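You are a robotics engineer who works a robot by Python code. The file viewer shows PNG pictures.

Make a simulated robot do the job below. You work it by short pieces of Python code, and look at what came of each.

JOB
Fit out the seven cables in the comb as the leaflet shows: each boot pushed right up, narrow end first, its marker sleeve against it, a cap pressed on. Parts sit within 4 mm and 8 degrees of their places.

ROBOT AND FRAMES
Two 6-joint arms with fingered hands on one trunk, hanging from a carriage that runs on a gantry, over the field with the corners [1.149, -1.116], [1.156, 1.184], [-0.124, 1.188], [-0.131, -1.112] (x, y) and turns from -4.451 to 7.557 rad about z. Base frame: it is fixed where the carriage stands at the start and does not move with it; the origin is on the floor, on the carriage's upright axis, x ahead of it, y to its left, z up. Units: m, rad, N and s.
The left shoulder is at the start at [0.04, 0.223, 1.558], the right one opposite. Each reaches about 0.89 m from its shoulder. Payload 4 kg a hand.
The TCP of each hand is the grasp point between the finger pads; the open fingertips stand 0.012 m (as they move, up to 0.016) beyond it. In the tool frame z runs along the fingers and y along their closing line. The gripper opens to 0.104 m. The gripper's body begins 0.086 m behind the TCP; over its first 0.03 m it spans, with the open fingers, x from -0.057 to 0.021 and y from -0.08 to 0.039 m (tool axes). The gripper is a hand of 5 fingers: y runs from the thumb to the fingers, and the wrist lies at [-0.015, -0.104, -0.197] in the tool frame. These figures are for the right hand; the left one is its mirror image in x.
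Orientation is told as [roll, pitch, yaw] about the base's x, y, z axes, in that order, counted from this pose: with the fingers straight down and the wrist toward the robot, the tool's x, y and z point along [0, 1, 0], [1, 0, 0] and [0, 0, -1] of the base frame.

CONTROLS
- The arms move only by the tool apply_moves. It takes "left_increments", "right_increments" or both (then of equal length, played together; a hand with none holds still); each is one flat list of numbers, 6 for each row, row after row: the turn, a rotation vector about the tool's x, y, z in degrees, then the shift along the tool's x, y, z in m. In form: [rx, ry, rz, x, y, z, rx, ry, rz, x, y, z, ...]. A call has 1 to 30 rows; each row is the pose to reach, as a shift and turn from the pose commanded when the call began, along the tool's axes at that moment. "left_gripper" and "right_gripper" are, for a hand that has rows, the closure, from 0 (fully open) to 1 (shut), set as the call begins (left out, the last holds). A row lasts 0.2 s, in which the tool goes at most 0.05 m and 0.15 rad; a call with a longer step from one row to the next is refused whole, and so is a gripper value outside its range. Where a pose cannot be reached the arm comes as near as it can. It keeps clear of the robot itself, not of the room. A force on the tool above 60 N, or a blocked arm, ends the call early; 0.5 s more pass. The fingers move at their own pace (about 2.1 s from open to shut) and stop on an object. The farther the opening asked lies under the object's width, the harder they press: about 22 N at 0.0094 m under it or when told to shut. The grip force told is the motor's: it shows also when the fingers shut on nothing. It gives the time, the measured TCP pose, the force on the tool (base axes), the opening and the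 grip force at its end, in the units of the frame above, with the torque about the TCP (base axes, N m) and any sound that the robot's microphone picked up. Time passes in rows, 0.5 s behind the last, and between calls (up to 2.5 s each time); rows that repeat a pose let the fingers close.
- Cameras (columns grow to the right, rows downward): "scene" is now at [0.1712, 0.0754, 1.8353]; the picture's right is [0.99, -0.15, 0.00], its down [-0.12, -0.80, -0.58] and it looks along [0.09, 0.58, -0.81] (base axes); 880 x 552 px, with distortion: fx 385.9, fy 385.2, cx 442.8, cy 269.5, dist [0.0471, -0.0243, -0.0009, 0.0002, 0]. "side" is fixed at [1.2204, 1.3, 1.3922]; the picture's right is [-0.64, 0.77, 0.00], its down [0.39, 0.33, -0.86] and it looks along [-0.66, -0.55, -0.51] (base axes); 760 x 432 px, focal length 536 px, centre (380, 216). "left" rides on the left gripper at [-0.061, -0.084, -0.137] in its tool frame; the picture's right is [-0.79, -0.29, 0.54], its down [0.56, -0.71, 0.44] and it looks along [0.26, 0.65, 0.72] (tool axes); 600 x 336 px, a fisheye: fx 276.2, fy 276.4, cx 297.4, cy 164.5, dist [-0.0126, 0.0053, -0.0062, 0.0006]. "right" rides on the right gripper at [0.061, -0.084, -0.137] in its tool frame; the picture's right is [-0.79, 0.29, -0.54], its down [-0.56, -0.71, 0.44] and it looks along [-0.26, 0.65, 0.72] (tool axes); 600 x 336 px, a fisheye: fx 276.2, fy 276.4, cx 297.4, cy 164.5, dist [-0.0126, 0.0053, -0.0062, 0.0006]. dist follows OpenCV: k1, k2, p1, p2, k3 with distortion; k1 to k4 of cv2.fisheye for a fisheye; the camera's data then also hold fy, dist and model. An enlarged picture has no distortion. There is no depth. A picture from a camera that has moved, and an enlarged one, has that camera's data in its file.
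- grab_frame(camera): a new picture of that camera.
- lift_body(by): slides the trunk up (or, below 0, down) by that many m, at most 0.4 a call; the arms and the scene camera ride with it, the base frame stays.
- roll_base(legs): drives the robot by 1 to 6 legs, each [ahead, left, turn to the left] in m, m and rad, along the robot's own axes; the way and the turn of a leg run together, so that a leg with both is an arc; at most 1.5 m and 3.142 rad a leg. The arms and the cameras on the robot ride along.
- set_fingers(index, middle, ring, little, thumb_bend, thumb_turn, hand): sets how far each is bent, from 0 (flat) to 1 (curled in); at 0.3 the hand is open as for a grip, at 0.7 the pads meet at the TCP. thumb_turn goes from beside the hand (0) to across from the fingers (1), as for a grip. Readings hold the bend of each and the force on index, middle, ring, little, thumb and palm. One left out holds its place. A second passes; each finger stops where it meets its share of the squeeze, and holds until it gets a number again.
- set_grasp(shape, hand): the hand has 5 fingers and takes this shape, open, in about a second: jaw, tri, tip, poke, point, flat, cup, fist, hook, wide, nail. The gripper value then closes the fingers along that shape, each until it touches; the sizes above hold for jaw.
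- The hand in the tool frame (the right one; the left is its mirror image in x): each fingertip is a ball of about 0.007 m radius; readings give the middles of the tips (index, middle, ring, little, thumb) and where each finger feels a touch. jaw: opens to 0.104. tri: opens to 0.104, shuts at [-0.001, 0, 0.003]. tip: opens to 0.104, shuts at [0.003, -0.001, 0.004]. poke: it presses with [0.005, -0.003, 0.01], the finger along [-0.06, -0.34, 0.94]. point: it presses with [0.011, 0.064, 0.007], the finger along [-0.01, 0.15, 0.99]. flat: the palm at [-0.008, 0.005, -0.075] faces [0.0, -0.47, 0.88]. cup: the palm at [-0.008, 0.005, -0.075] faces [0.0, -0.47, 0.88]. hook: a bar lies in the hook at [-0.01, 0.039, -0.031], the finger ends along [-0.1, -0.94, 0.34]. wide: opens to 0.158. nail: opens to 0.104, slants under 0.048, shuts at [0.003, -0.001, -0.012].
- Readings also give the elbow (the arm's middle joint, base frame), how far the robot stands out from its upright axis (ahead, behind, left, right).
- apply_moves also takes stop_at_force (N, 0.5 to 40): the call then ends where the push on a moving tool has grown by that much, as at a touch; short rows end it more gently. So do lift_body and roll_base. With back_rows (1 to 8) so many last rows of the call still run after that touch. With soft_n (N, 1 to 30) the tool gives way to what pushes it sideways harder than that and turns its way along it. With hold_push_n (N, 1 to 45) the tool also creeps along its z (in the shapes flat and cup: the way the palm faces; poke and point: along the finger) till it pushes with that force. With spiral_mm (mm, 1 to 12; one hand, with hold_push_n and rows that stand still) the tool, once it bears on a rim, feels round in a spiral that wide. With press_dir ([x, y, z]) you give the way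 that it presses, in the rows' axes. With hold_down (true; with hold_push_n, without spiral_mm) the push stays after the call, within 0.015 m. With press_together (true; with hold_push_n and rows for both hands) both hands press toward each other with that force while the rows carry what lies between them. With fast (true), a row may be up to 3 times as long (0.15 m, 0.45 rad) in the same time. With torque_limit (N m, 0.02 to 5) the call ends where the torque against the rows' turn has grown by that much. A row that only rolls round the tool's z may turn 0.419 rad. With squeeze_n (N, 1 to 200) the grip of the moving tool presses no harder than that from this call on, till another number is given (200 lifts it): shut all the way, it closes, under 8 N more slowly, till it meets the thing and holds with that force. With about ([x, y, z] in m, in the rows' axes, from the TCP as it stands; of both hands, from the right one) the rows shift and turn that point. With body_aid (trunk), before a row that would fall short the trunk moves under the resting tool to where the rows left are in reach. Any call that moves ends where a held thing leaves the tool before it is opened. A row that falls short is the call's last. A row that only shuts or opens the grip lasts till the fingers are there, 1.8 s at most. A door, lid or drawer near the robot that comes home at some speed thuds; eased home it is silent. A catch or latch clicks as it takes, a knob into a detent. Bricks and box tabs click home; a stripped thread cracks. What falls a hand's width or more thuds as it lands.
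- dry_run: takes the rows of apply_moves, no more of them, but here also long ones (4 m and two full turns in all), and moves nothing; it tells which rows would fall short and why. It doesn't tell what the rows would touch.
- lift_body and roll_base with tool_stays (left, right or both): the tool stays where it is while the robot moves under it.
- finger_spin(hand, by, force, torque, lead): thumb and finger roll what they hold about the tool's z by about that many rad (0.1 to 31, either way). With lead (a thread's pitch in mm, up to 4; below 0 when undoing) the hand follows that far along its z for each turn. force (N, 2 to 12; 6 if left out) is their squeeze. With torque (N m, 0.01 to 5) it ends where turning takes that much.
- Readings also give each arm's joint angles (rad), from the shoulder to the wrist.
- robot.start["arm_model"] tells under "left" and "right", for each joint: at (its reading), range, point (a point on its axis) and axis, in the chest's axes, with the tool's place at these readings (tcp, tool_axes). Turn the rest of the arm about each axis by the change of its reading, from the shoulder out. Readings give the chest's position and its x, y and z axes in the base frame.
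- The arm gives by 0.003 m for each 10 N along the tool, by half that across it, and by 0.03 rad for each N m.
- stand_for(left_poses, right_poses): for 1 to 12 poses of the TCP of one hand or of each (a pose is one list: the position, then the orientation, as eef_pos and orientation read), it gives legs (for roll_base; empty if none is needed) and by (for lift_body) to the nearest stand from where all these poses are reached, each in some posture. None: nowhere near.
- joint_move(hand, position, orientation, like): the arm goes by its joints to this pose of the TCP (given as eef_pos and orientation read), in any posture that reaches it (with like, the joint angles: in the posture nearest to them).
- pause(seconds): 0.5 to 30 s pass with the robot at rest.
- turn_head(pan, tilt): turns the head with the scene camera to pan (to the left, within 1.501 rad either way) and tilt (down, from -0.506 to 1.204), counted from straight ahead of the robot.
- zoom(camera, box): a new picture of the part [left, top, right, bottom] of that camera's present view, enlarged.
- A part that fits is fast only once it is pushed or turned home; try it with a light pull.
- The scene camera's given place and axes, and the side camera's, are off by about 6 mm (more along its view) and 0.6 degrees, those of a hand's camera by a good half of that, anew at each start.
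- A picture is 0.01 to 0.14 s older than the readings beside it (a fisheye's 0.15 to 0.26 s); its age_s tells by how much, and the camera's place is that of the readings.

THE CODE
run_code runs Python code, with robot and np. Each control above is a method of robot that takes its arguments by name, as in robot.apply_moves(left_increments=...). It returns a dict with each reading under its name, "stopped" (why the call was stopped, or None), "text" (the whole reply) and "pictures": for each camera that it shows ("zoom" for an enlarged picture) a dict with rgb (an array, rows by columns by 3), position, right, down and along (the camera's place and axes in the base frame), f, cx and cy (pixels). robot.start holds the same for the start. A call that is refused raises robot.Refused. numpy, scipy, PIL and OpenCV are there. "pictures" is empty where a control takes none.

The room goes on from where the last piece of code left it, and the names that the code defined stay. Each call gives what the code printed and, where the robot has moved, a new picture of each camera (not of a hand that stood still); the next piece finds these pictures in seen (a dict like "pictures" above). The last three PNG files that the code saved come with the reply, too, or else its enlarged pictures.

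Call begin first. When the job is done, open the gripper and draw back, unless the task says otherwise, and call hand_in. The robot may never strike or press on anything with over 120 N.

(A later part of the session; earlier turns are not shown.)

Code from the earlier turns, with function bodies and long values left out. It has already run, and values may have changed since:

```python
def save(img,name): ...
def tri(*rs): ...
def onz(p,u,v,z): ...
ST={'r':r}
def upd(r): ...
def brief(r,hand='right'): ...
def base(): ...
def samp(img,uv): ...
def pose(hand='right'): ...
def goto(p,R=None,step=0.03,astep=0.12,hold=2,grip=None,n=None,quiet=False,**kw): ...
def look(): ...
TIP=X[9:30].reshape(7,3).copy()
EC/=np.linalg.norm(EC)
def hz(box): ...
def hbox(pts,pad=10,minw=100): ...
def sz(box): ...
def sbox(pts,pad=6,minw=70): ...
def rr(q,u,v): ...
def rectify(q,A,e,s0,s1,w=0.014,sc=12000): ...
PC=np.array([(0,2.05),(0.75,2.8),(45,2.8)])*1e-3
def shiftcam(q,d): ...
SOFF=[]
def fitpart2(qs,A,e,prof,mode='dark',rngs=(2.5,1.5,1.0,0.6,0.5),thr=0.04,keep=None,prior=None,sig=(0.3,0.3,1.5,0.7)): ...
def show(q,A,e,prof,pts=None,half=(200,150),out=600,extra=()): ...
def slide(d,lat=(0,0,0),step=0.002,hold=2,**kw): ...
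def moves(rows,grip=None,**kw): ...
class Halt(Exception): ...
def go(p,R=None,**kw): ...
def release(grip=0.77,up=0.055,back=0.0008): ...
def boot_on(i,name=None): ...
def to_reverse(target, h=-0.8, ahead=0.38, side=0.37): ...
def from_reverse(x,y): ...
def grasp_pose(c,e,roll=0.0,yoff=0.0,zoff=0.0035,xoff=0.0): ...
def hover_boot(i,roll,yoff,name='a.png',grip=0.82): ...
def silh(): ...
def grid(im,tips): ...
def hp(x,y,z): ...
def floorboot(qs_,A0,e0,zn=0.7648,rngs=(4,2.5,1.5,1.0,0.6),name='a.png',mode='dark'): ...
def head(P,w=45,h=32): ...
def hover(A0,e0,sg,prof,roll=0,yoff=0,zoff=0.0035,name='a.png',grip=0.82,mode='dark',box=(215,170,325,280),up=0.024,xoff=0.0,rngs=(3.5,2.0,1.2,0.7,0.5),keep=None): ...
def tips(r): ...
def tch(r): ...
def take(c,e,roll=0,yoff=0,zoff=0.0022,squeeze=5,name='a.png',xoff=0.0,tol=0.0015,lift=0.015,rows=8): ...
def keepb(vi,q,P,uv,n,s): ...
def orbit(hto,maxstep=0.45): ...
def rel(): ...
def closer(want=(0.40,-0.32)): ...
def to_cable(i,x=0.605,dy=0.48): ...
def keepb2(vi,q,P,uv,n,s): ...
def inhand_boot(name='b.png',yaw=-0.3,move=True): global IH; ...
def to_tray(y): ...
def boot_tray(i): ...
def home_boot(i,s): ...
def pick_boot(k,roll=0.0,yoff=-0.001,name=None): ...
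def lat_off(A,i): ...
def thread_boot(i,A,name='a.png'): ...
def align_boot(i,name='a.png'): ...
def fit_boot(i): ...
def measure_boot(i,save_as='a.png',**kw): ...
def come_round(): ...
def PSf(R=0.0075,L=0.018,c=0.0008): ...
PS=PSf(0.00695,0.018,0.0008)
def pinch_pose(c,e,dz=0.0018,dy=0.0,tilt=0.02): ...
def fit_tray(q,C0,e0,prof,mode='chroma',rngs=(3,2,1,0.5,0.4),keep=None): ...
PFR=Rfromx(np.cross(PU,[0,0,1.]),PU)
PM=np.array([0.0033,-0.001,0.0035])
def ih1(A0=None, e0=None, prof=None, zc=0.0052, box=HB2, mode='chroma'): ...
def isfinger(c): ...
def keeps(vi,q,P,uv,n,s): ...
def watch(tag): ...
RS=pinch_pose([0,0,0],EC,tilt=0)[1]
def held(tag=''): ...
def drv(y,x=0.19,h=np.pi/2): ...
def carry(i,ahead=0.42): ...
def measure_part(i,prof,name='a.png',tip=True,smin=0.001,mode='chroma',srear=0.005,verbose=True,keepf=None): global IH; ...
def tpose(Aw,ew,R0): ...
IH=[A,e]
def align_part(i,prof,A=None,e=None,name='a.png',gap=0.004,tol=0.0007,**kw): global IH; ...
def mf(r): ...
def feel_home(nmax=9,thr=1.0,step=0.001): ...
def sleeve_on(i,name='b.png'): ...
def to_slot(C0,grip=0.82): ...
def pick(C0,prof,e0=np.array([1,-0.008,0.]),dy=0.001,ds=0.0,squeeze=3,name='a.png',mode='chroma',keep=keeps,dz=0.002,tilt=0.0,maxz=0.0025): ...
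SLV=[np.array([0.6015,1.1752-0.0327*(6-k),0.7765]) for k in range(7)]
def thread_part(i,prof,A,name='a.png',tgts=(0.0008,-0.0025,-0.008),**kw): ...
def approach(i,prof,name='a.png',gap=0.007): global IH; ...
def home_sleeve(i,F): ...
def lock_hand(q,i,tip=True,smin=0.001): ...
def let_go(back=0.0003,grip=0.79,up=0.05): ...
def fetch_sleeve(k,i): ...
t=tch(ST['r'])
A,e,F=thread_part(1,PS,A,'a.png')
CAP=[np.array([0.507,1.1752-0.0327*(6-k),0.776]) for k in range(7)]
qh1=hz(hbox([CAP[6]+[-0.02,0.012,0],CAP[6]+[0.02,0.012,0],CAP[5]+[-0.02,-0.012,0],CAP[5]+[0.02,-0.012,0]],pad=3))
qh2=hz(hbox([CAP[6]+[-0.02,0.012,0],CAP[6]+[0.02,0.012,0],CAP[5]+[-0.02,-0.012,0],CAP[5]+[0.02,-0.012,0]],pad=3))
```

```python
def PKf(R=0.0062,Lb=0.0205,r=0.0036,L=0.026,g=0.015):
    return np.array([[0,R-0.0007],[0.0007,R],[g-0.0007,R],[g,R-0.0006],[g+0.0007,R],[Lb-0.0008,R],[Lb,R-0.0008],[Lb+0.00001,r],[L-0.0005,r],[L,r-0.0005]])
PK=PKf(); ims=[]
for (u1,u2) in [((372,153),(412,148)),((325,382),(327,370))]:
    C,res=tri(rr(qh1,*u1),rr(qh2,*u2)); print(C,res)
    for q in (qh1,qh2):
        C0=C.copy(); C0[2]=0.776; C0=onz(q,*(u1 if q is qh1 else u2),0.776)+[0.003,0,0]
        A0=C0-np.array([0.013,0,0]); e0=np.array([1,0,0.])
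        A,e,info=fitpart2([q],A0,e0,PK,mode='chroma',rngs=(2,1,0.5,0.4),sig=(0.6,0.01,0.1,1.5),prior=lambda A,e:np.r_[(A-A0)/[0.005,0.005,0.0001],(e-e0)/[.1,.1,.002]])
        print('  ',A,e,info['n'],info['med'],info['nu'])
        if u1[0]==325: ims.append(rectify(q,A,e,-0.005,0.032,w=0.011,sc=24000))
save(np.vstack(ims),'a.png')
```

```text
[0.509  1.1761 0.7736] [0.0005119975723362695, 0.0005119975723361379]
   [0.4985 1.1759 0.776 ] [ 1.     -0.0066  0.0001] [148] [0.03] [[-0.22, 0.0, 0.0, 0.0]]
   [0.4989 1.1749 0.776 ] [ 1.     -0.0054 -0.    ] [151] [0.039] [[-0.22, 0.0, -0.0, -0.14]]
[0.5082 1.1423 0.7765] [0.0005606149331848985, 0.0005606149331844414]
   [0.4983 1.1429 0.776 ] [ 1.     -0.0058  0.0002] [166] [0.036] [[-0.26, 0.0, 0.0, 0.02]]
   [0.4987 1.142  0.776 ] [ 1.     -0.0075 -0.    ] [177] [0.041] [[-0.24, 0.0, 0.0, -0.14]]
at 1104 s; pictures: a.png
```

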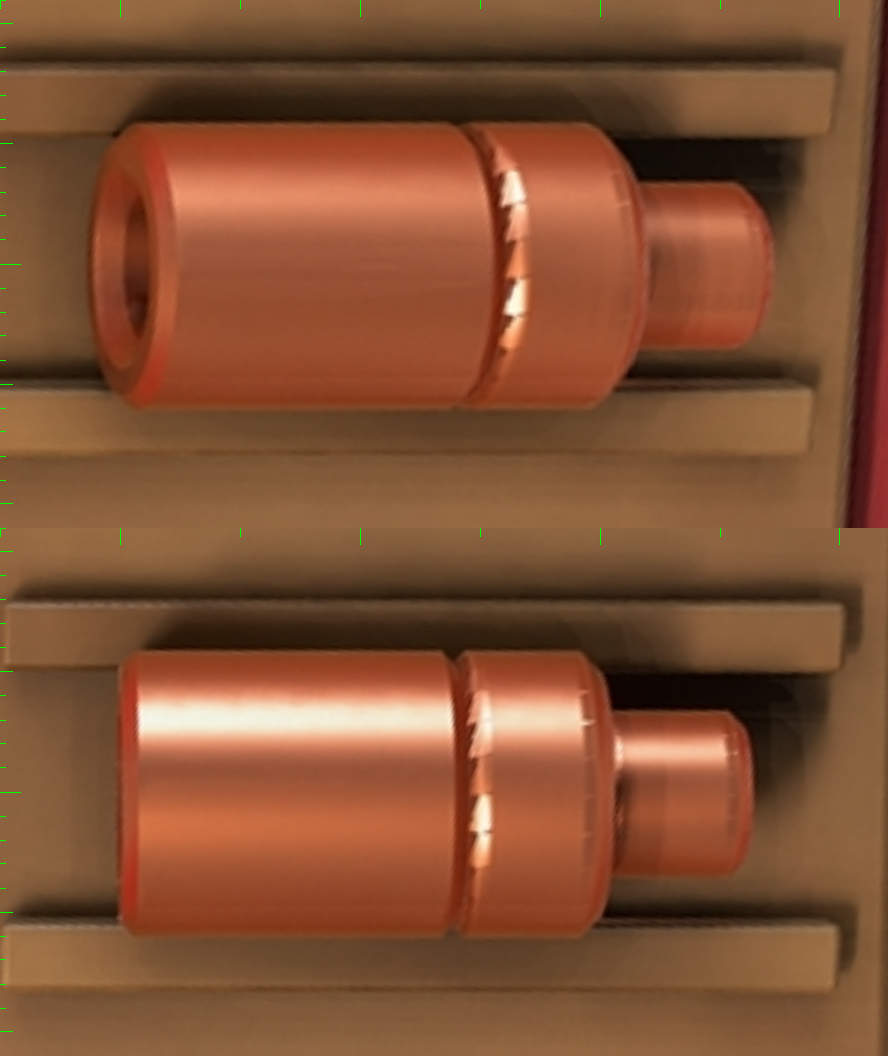

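```python
PK=PKf(0.00597,0.020,0.00345,0.026,0.0141); LK=0.026
CAP=[np.array([0.5117,1.1756-0.0328*(6-k),0.7755]) for k in range(7)]
def keepk(vi,q,P,uv,n,s):
    ins=samp(q['rgb'],uv-n*4); ins2=samp(q['rgb'],uv-n*2); return ~(isfinger(ins)&isfinger(ins2))
go([0.53,1.175,0.84],RS,grip=0.83,hold=1,quiet=True)
C,e=pick(CAP[6],PK,ds=-0.003,dz=0.003,dy=0.0005,keep=keepk,name='c.png')
def ihk(zc=0.0062):
    e0=-PFR[:,0]; A0=PM+[0,0,zc-PM[2]]-e0*0.010
    return ih1(A0,e0,PK,zc=zc)
ims=[]
for k in range(3):
    A,e,info,q,(Aw,ew)=ihk(); print(np.round(A*1e3,2),np.round(e,3),info['n'],info['med'],tch(ST['r']),tips(ST['r']),ST['r']['right_finger forces'])
    ims.append(show(q,Aw,ew,PK,fitpart2.pts[0],half=(150,120),out=400))
    if k<2: r=upd(robot.pause(seconds=4.0))
save(np.hstack(ims),'a.png')
```

```text
found [ 0.4 -0.9  0. ] [ 1.     -0.0076  0.0001] [112] [0.024]
t 1110.2 p [0.5127, 1.1749, 0.7825] o [-0.001, -0.002, 1.315] F [-0.34, -0.63, 1.92] w 0.0201 g 0.9 ff [1.0, 0.0, 0.0, 0.0, 0.6, 0.0] stop None
    [[0.0053, 0.017, 0.0122], None, [0.0025, -0.0198, 0.0116]] above plan -0.8
t 1111.1 p [0.5127, 1.175, 0.7826] o [-0.001, -0.002, 1.315] F [-0.2, -0.8, 0.4] w 0.0137 g 2.3 ff [0.6, 0.1, 0.0, 0.1, 1.0, 0.0] stop stopped in row 1 (right hand): the held thing left the tool; the commanded pose is now the measured one
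    [[0.0046, 0.0052, 0.0053], None, [0.0022, -0.0091, 0.0062]]
t 1112.8 p [0.5122, 1.1756, 0.7864] o [-0.001, -0.004, 1.315] F [-0.12, -0.37, -0.25] w 0.0121 g 3.3 ff [1.7, 0.0, 0.1, 0.0, 1.7, 0.1] stop None
lifted held [[0.005, 0.0049, 0.005], None, [0.0015, -0.0058, 0.0048]] [1.7, 0.0, 0.1, 0.0, 1.7, 0.1]
[13.96 -4.19  5.93] [-0.962  0.273  0.021] [127] [0.025] [[0.005, 0.0049, 0.005], None, [0.0015, -0.0058, 0.0048]] [[0.006, 0.0102, 0.0038], [-0.0105, -0.0039, -0.0536], [-0.0009, -0.0117, 0.0022]] [1.7, 0.0, 0.1, 0.0, 1.7, 0.1]
[13.77 -5.06  5.87] [-0.953  0.301  0.026] [128] [0.021] [[0.004, 0.0038, 0.0047], None, [0.0018, -0.007, 0.005]] [[0.0057, 0.0102, 0.0028], [-0.0105, -0.0039, -0.0536], [-0.0002, -0.0115, 0.0034]] [1.6, 0.0, 0.0, 0.1, 1.4, 0.0]
[13.89 -4.73  5.91] [-0.957  0.288  0.023] [127] [0.026] [[0.0048, 0.0042, 0.0051], None, [0.0028, -0.0067, 0.0049]] [[0.0057, 0.0102, 0.0028], [-0.0105, -0.0039, -0.0536], [-0.0002, -0.0115, 0.0034]] [1.6, 0.0, 0.0, 0.0, 1.6, 0.0]
at 1121 s; pictures: scene, right, side, c.png, a.png
```

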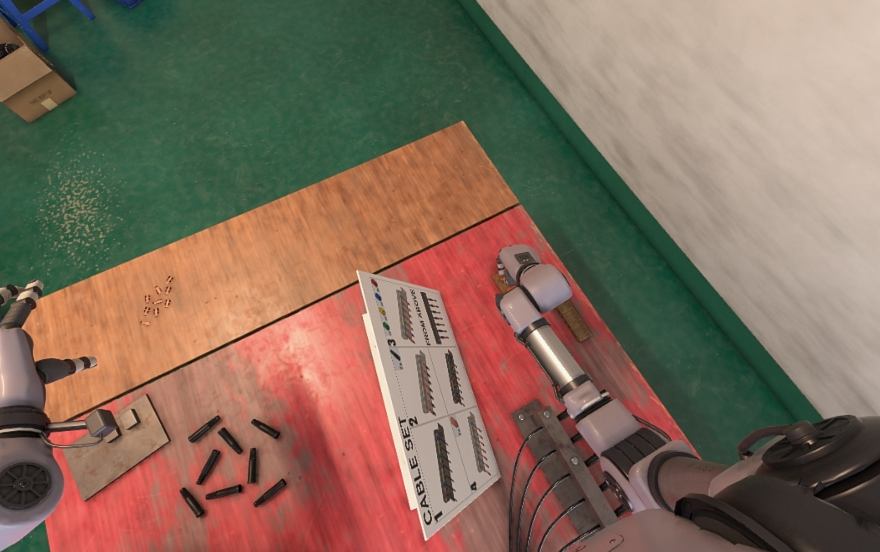

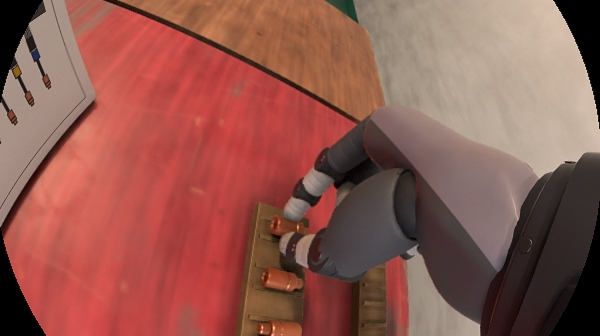

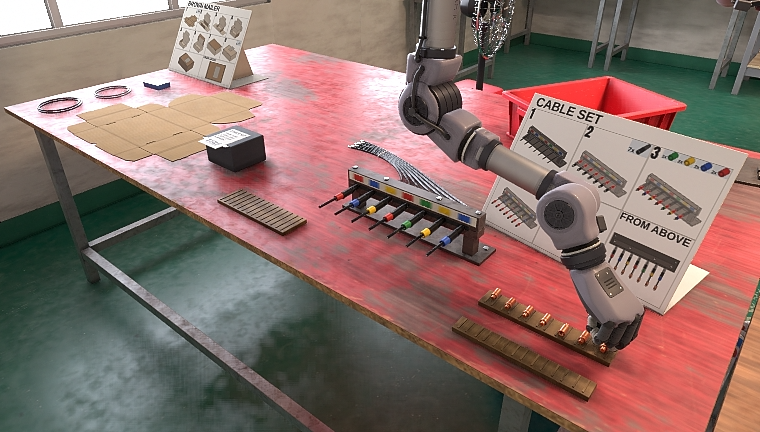

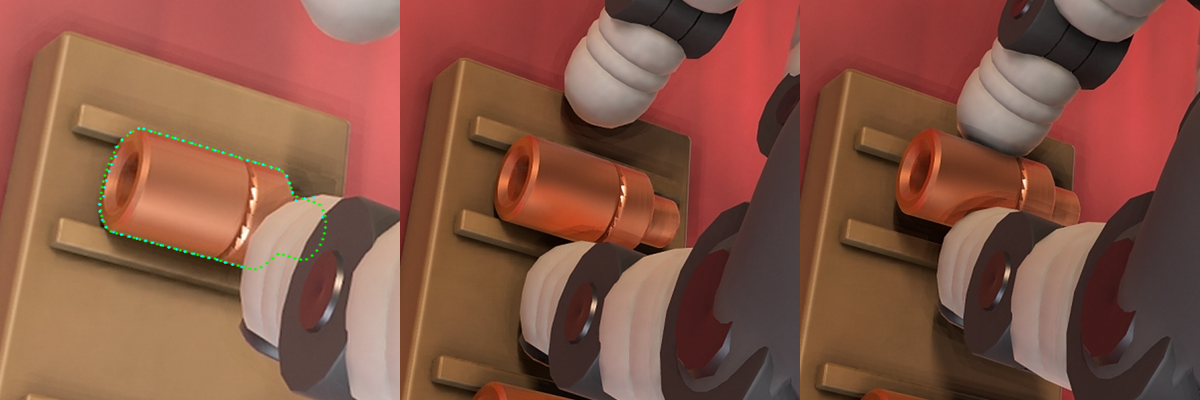

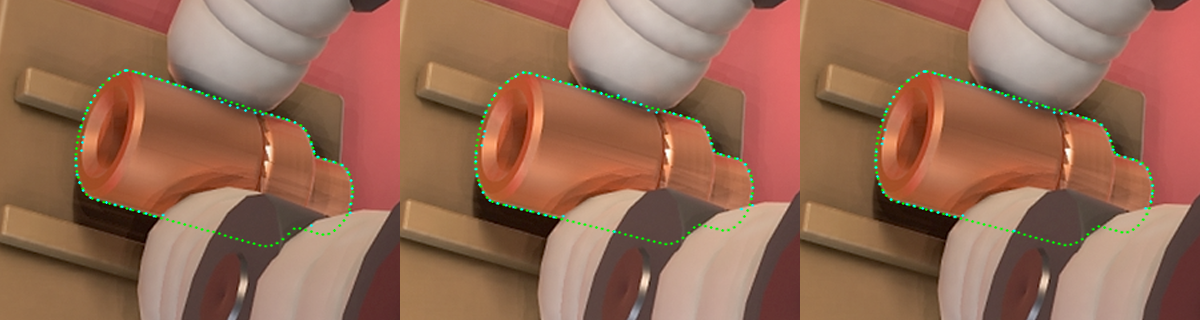

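```python
def held(tag=''):
    r=ST['r']; t=tch(r); print(tag,'held',t,r['right_finger forces'])
    if r['right_finger forces'][0]<0.6 or r['right_finger forces'][4]<0.6: raise Halt('lost')
def carry(i,ahead=0.42,x2=0.597):
    p=pose()[0]; go([0.558,p[1],0.797],RS,step=0.01,astep=0.06,hold=0,quiet=True); held('a')
    p=pose()[0]; yb=base()[1]; off=p[1]-yb
    drv(0.935-off); held('b')
    go([x2,0.93,0.79],RS,step=0.01,hold=0,quiet=True)
    yb=TIP[i][1]-ahead
    if abs(yb-base()[1])>0.03: drv(yb); held('c')
    go([x2,TIP[i][1],0.79],RS,step=0.012,hold=0,quiet=True)
    go([0.59,TIP[i][1],0.836],RS,step=0.012,hold=3,quiet=True); held('d'); look()
def approach_cap(i,name='a.png',gap=0.007):
    global IH
    A,e,info,q,_=ihk(); IH=[A,e]
    P,R=tpose(TIP[i]+EC*gap,EC,RS); go(P,R,step=0.008,astep=0.06,hold=4,quiet=True); look()
    return measure_part(i,PK,name,srear=0.0125,keepf=keepk)
go(pose()[0]+[0,0,0.010],step=0.005,hold=0,quiet=True)
carry(0); A,e=approach_cap(0)
```

```text
a held [[0.0047, 0.0037, 0.0054], None, [0.0016, -0.0067, 0.0053]] [1.8, 0.1, 0.0, 0.1, 1.5, 0.1]
base [0.1937, 0.518, 1.573] stop None
b held [[0.0053, 0.0036, 0.0049], None, [0.0022, -0.0073, 0.0054]] [1.8, 0.0, 0.1, 0.0, 1.4, 0.0]
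base [0.1841, 0.1521, 1.572] stop None
c held [[0.0056, 0.0046, 0.0054], None, [0.0023, -0.0072, 0.0047]] [1.6, 0.0, 0.0, 0.1, 1.5, 0.0]
d held [[0.0051, 0.0047, 0.0045], None, [0.0024, -0.0058, 0.0051]] [1.6, 0.0, 0.0, 0.0, 1.5, 0.0]
offset [ 8.17  1.13 -0.59] dir [-0.    -0.01   0.003] n [126, 82] [0.039, 0.063] nu [-0.23, -0.0, -0.96, -0.01] lock [-0.6 -0.8 -0.2] [212] depth shift 1.2 in hand [13.6 -4.2  6.8]
at 1134 s; pictures: scene, right, left, side, a.png
```

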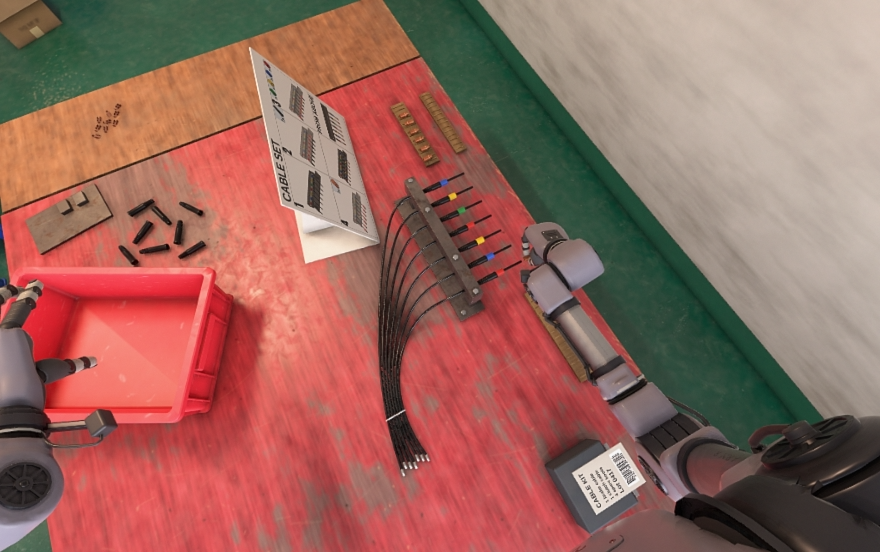

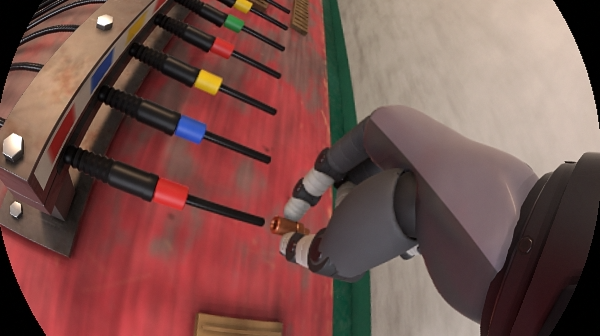

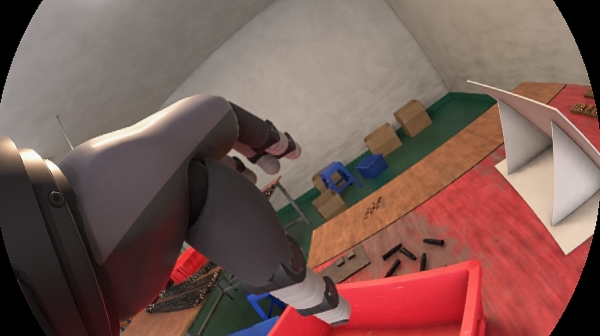

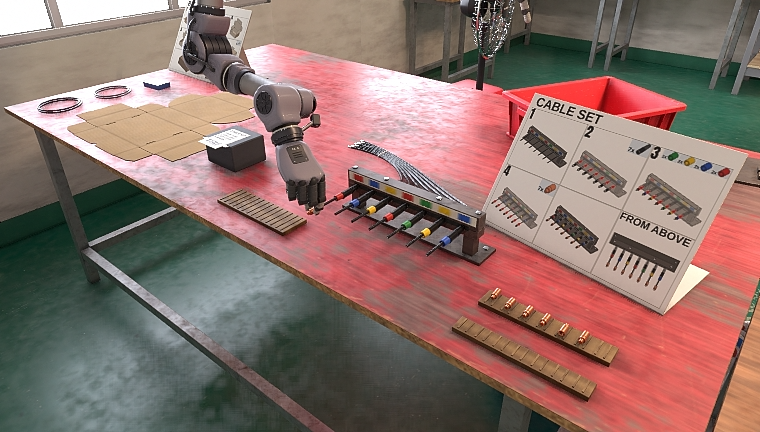

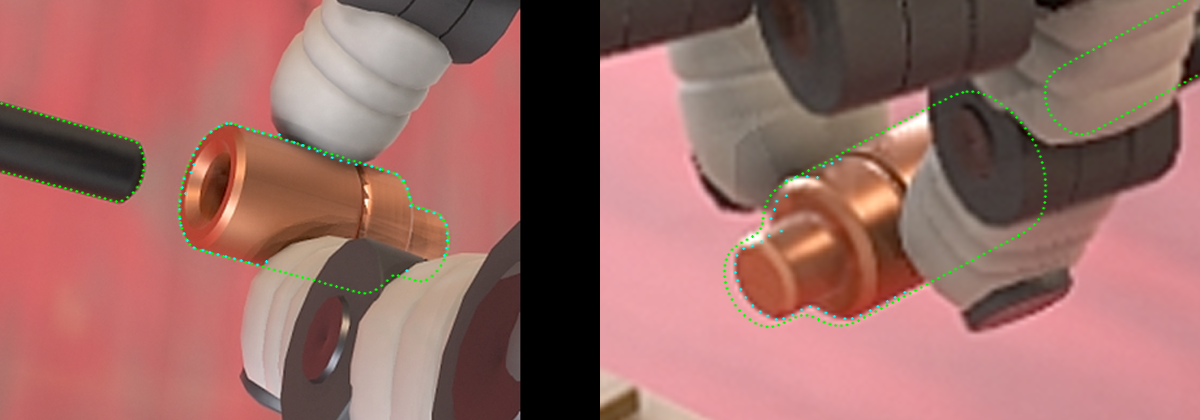

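```python
KW=dict(srear=0.0125,keepf=keepk)
A,e=align_part(0,PK,A,e,tol=0.0006,**KW)
A,e,F=thread_part(0,PK,A,'b.png',tgts=(0.0008,-0.002,-0.005),**KW); print(F)
```

```text
offset [4.34 0.13 0.29] dir [-0.    -0.009  0.001] n [126, 80] [0.036, 0.051] nu [-0.2, -0.0, -0.81, -0.01] lock [-0.7 -0.8 -0.2] [229] depth shift 0.9 in hand [13.7 -4.4  6.5]
offset [0.81 0.44 0.17] dir [-0.    -0.003  0.003] n [112, 81] [0.041, 0.056] nu [-0.18, -0.0, -0.86, -0.01] lock [-0.6 -0.9 -0.2] [241] depth shift 0.8 in hand [13.8 -4.5  6.4]
offset [-2.13 -0.25 -0.02] dir [-0.    -0.006  0.006] n [112, 81] [0.044, 0.059] nu [-0.2, -0.0, -0.62, -0.01] lock [-0.5 -0.5  0. ] [187] depth shift 0.7 in hand [13.9 -4.5  6.3]
offset [-4.97 -0.15 -0.33] dir [-0.    -0.013  0.007] n [112, 81] [0.033, 0.049] nu [-0.21, -0.0, -0.16, -0.0] lock [-0.3 -0.4  0.2] [169] depth shift 0.8 in hand [13.9 -4.4  6.4]
[ 0.17 -0.19 -0.26]
at 1139 s; pictures: scene, right, side, a.png, b.png
```

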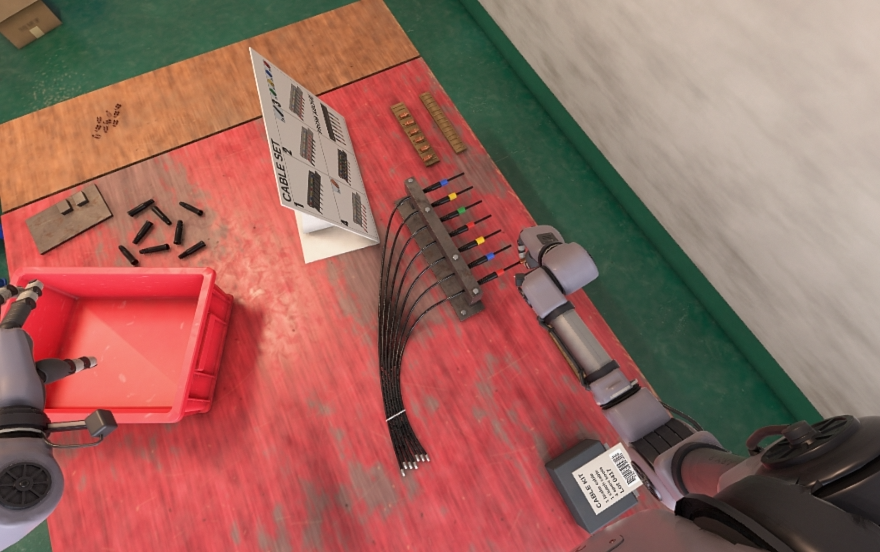

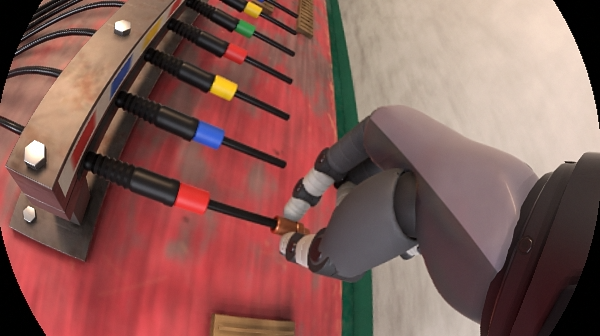

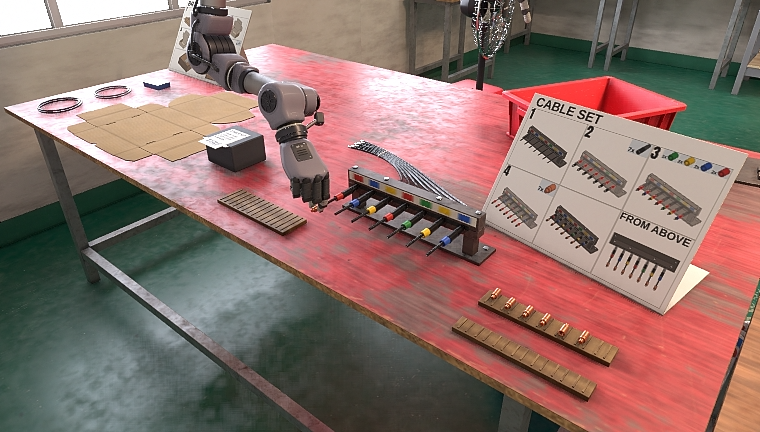

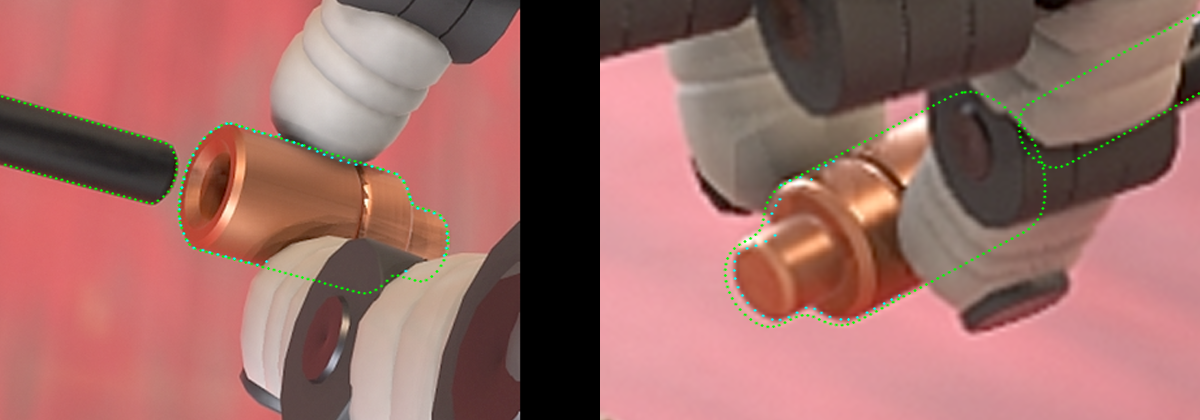

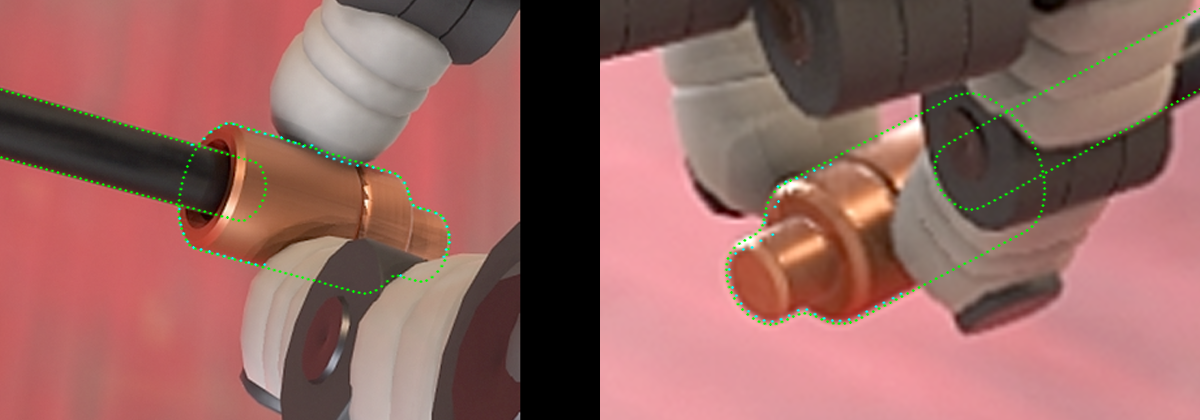

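```python
def cap_pos(i,s0=-0.012,name=None,srear=0.0125):
    # cap's place along cable i from the side camera
    T=TIP[i]; qs=shiftcam(sz(sbox([T-EC*0.03,T+EC*0.045],minw=70)),SOFF[i]); A0=T+EC*s0; best=None
    for ds in (-0.002,0,0.002):
        A,e,info=fitpart2([qs],A0+EC*ds,EC,PK,mode='chroma',rngs=(2,1.2,0.7,0.5),keep=lambda vi,q,P,uv,n,s:keepk(vi,q,P,uv,n,s)&(s>LK-srear),sig=(0.2,0.01,0.1,0.05),
            prior=lambda A,e:np.r_[(A-A0)@EC/0.01,lat_off(A,i)/[0.0002,0.0002,0.0006],(e-EC)/[1,0.01,0.03]])
        sc=info['n'][0]/(1+(info['med'][0]/0.1)**2)
        if best is None or sc>best[0]: best=(sc,A,e,info,fitpart2.pts[0])
    _,A,e,info,pts=best; cap_pos.im=show(qs,A,e,PK,pts,half=(80,56),extra=[(T,-EC,PC)],out=500)
    if name: save(cap_pos.im,name)
    cap_pos.A,cap_pos.e,cap_pos.info=A,e,info
    return float((A-T)@EC)
s=-0.005
for k in range(12):
    r=slide(0.001,step=0.001,hold=5,quiet=True); F=mf(r); s=cap_pos(0,s-0.0008,'a.png')
    print('x %.4f s %.1f'%(pose()[0][0],s*1e3),np.round(F,2),r['right_finger forces'][0],r['right_finger forces'][4],r['stopped'])
    if F[0]>1.0 or r['stopped']: break
```

```text
x 0.5528 s -5.6 [ 0.24  0.19 -0.5 ] 1.8 1.1 None
x 0.5517 s -7.0 [ 0.05 -0.16 -0.09] 1.6 1.8 None
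x 0.5506 s -8.2 [ 0.06  0.35 -0.39] 1.8 1.5 None
x 0.5496 s -9.5 [-0.16  0.12 -0.02] 1.7 1.7 None
x 0.5486 s -9.5 [ 0.1   0.12 -0.5 ] 1.7 1.7 None
x 0.5476 s -11.7 [ 0.17  0.04 -0.28] 1.6 1.6 None
x 0.5463 s -12.7 [-0.19  0.1  -0.25] 1.7 1.5 None
x 0.5454 s -14.0 [ 0.12  0.18 -0.01] 1.6 1.6 None
x 0.5444 s -14.0 [-0.16 -0.04 -0.1 ] 1.6 1.6 None
x 0.5434 s -14.2 [1.19 0.07 0.02] 1.8 1.5 None
at 1154 s; pictures: scene, right, side, a.png
```

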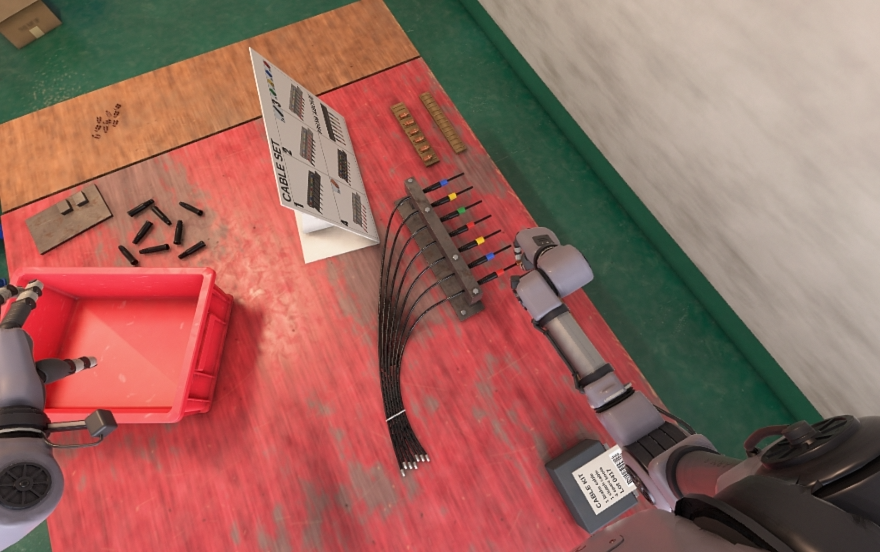

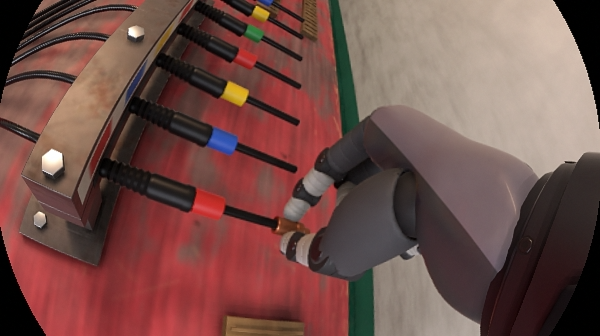

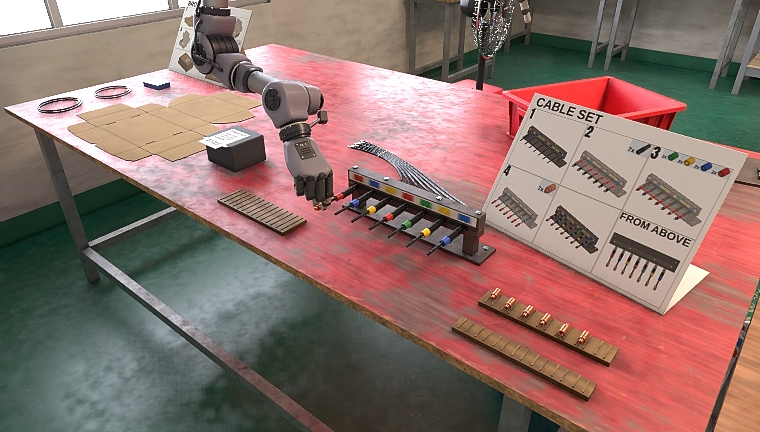

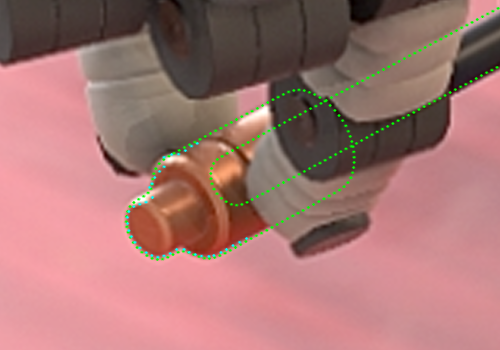

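```python
for k in range(3):
    r=slide(-0.001,step=0.001,hold=5,quiet=True); F=mf(r); s=cap_pos(0,-0.0135,'a.png')
    print('x %.4f s %.1f'%(pose()[0][0],s*1e3),np.round(F,2),r['right_finger forces'][0],r['right_finger forces'][4],r['stopped'])
    if F[0]<-1.0 or r['stopped']: break
```

```text
x 0.5443 s -14.2 [ 0.74 -0.05 -0.2 ] 1.7 1.4 None
x 0.5453 s -13.6 [-0.24  0.64  0.21] 1.9 1.3 None
x 0.5463 s -12.4 [0.09 0.01 0.03] 1.6 1.6 None
at 1158 s; pictures: scene, side, a.png
```

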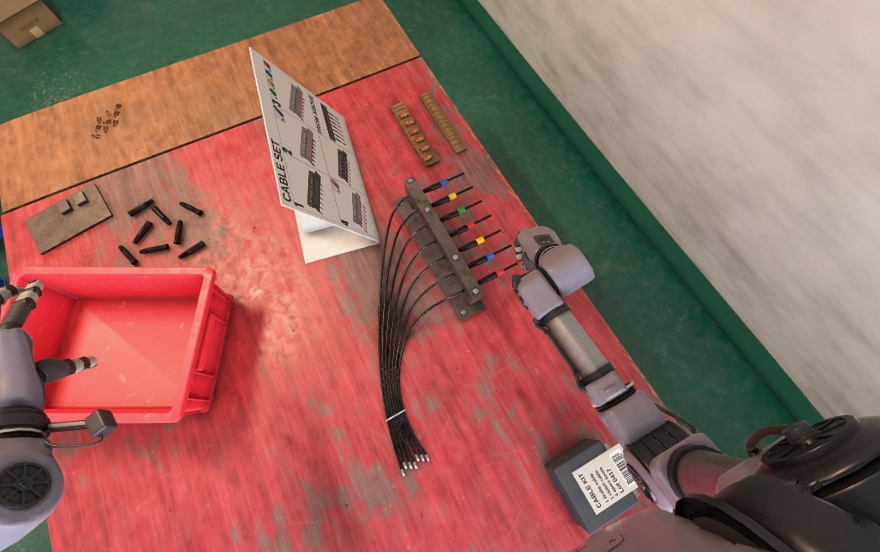

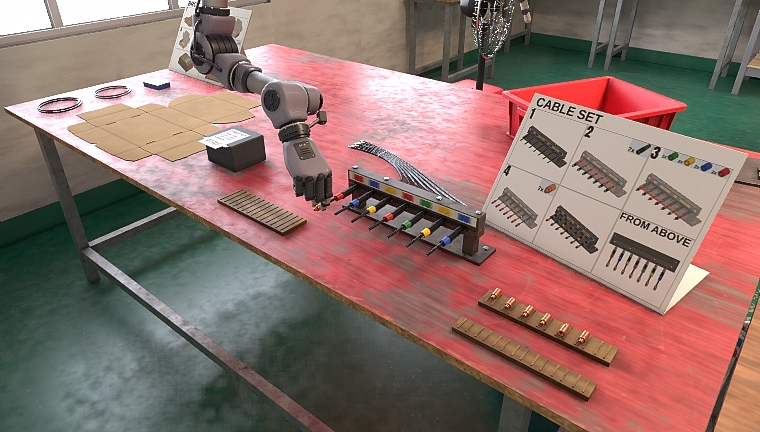

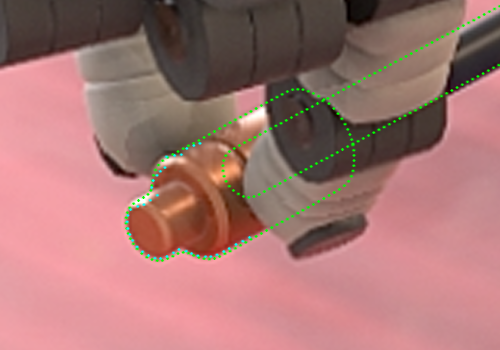

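```python
r=slide(0.0022,step=0.001,hold=4); print(cap_pos(0,-0.014))
r=moves([[0]*6]*4,grip=0.83); print(cap_pos(0,-0.014),cap_pos.A-TIP[0],cap_pos.e)
r=goto(pose()[0]+[0,0,-0.003],step=0.001,hold=3)
r=moves([[0]*6]*10,grip=1.0,squeeze_n=12); brief(r); print(tch(r),tips(r),mf(r),cap_pos(0,-0.014,'a.png'))
for k in range(8):
    r=slide(0.0008,step=0.001,hold=5,quiet=True); F=mf(r); s=cap_pos(0,-0.014,'b.png')
    print('x %.4f s %.1f'%(pose()[0][0],s*1e3),np.round(F,2),r['right_finger forces'][0],r['right_finger forces'][4],tch(r),r['stopped'])
    if F[0]>4.0 or r['stopped']: break
```

```text
t 1159.6 p [0.5451, 0.5779, 0.838] o [-0.029, -0.004, 1.269] F [0.54, 0.12, -0.26] w 0.011 g 2.8 ff [1.5, 0.0, 0.0, 0.0, 1.7, 0.0] stop None
-0.014251419445169219
-0.01421476972663177 [-0.0142  0.0001 -0.0005] [ 0.9999  0.0013 -0.0135]
t 1162.7 p [0.5436, 0.5766, 0.8362] o [-0.029, -0.004, 1.269] F [-0.17, 0.07, 0.37] w 0.0171 g 0.1 ff [0.1, 0.0, 0.0, 0.0, 0.1, 0.1] stop None
t 1165.5 p [0.5436, 0.5769, 0.8362] o [-0.029, -0.006, 1.269] F [-0.36, 0.63, 0.0] w 0.008 g 12.0 ff [10.5, 0.1, 0.1, 0.0, 9.4, 0.1] stop None
[[0.0053, 0.0049, 0.004], None, [0.0011, -0.0058, 0.0044]] [[0.0058, 0.0084, 0.0044], [-0.0091, -0.003, -0.0579], [-0.0001, -0.0113, 0.0019]] [-0.36  0.63  0.  ] -0.014298802593462627
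x 0.5434 s -14.3 [0.59 0.99 1.11] 11.9 10.7 [[0.0048, 0.0045, 0.0045], None, [0.0017, -0.0058, 0.0043]] None
x 0.5429 s -14.3 [2.17 1.21 0.07] 11.7 10.3 [[0.0051, 0.0044, 0.0036], None, [0.0012, -0.006, 0.0027]] None
x 0.5424 s -14.3 [4.27 0.77 0.02] 11.1 10.2 [[0.0042, 0.0052, 0.0042], None, [0.0011, -0.0061, 0.0027]] None
at 1169 s; pictures: scene, right, side, a.png, b.png
```

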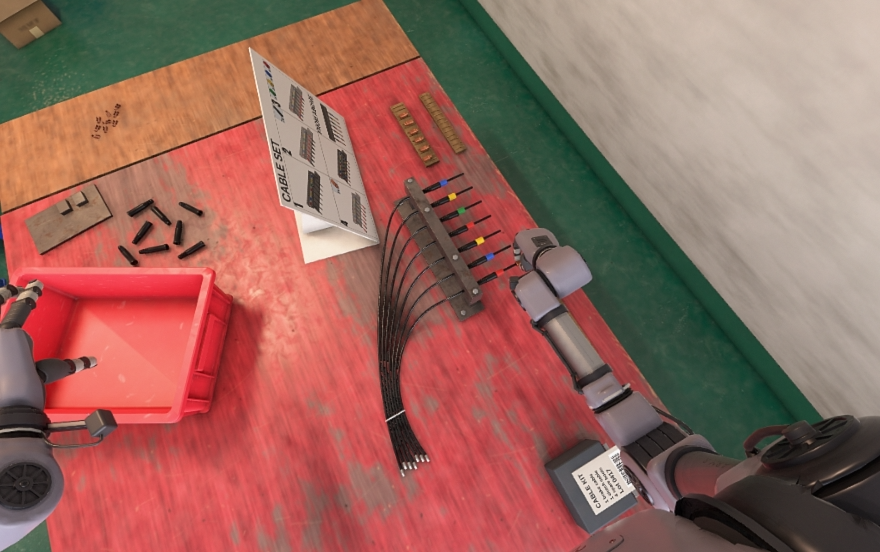

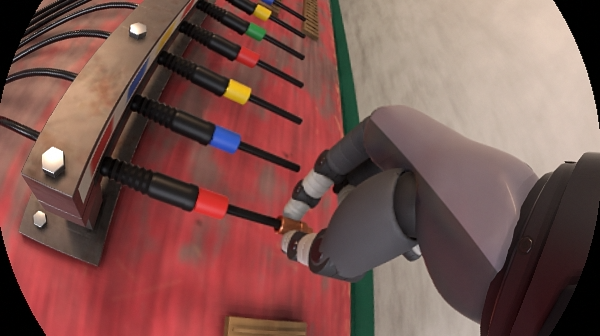

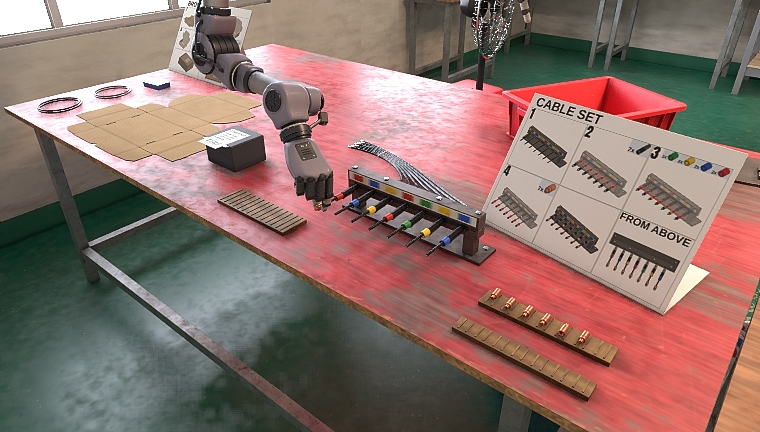

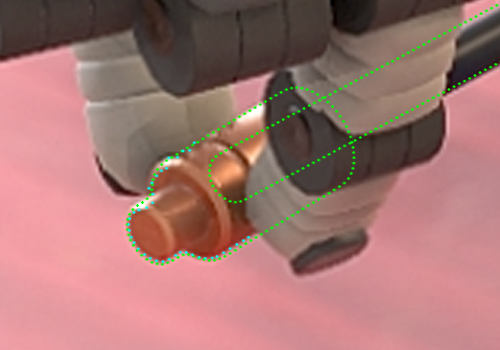

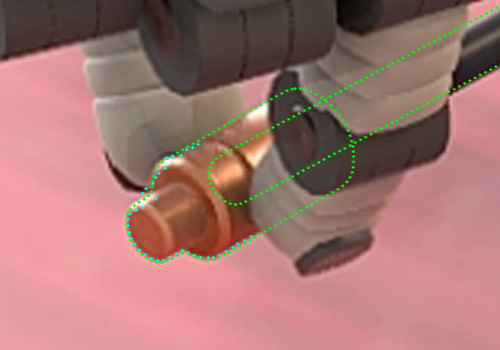

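```python
def stepx(i,d,name='b.png',hold=5,s0=-0.014):
    r=slide(d,step=0.001,hold=hold,quiet=True); F=mf(r); s=cap_pos(i,s0,name)
    print('   x %.4f s %.1f'%(pose()[0][0],s*1e3),np.round(F,2),r['right_finger forces'][0],r['right_finger forces'][4],r['stopped'])
    if r['stopped']: raise Halt('stopped')
    return F,s
def pull_test(i,fmax=1.5,n=9,free=0.0012):
    s0=cap_pos(i,-0.014)
    for k in range(n):
        F,s=stepx(i,-0.0008)
        if F[0]<-fmax and s-s0<0.0005: return True
        if s-s0>free: return False
    return None
def press(i,f,n=12):
    for k in range(n):
        F,s=stepx(i,0.0008)
        if F[0]>f: return F,s
ok=pull_test(0); print('holds',ok)
if not ok:
    press(0,8.0); ok=pull_test(0); print('holds',ok)
```

```text
x 0.5433 s -14.5 [ 2.89 -0.16  0.26] 10.8 10.6 None
   x 0.5442 s -14.4 [1.22 0.   0.08] 11.0 10.5 None
   x 0.5450 s -14.4 [0.77 0.   0.35] 11.0 10.7 None
   x 0.5457 s -14.1 [-0.81  0.48  1.72] 11.8 11.0 None
   x 0.5464 s -13.1 [-0.93  0.7   1.15] 11.8 10.9 None
holds False
   x 0.5457 s -12.5 [-0.19  1.29  1.77] 12.3 11.0 None
   x 0.5450 s -12.9 [0.86 0.66 2.54] 11.6 10.5 None
   x 0.5444 s -13.3 [1.93 0.85 2.34] 11.2 10.6 None
   x 0.5436 s -13.6 [1.82 0.57 2.38] 11.4 10.8 None
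   x 0.5430 s -14.0 [2.05 0.47 2.47] 11.3 10.8 None
   x 0.5425 s -14.5 [3.06 0.49 2.34] 11.2 10.6 None
   x 0.5420 s -14.5 [4.35 0.06 2.96] 11.0 11.0 None
   x 0.5416 s -14.4 [5.1  0.09 2.78] 11.7 11.9 None
   x 0.5440 s -14.4 [6.92 0.46 2.28] 11.9 11.1 None
   x 0.5435 s -14.4 [6.93 0.96 1.96] 11.4 10.6 None
!!SOUND heard: snap
   x 0.5422 s -14.3 [8.66 0.3  2.4 ] 11.0 10.7 None
   x 0.5426 s -14.3 [8.23 0.81 2.15] 11.2 10.5 None
   x 0.5431 s -14.3 [ 6.11 -0.03  2.55] 11.0 11.0 None
   x 0.5438 s -14.3 [6.   0.1  2.57] 11.4 11.3 None
   x 0.5444 s -14.3 [5.27 0.09 2.51] 11.3 11.4 None
   x 0.5449 s -14.2 [3.82 0.3  2.34] 11.5 11.1 None
   x 0.5456 s -14.2 [3.47 0.8  2.6 ] 12.2 11.0 None
   x 0.5459 s -14.0 [1.38 0.22 2.64] 11.9 11.7 None
   x 0.5467 s -14.0 [1.28 0.4  2.73] 11.9 11.8 None
   x 0.5437 s -14.0 [-0.56  0.71  3.05] 12.2 11.9 None
holds None
at 1203 s; pictures: scene, side, b.png
```

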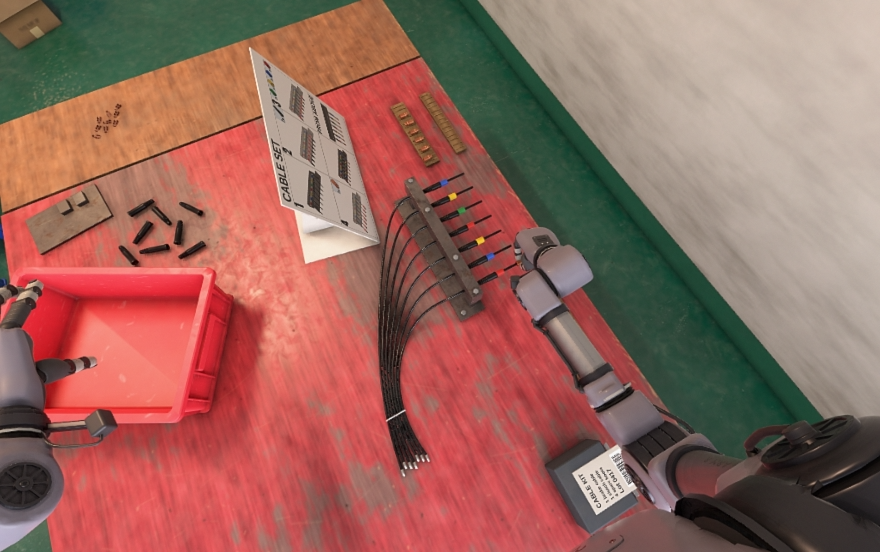

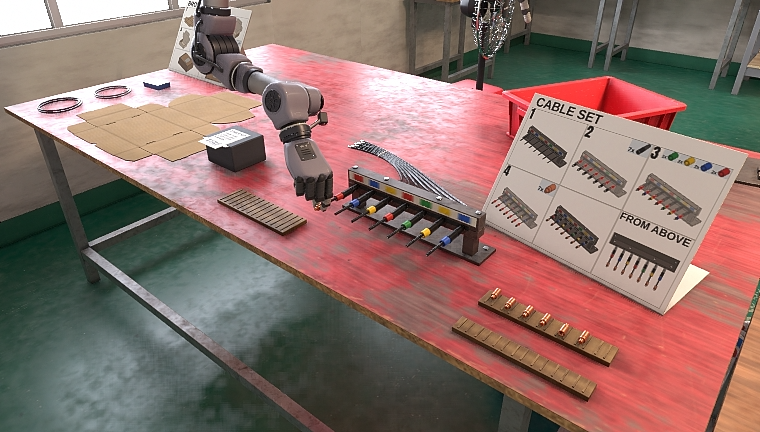

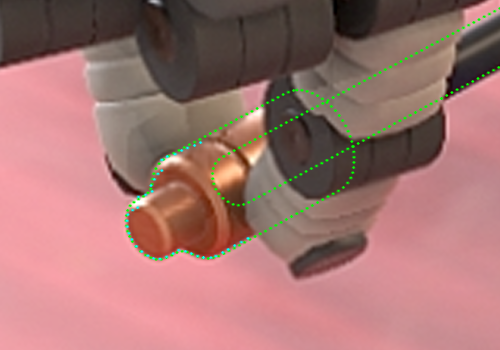

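```python
r=goto(pose()[0]+[0,0,0.001],hold=4)
print(pull_test(0,fmax=2.0,n=4))
```

```text
t 1203.9 p [0.5447, 0.5781, 0.8339] o [-0.03, -0.008, 1.268] F [-1.1, 0.92, 1.04] w 0.0078 g 12.2 ff [11.6, 0.0, 0.1, 0.0, 11.2, 0.0] stop None
   x 0.5450 s -14.0 [-2.39  1.04  1.72] 11.8 11.2 None
True
at 1205 s; pictures: scene, side, b.png
```

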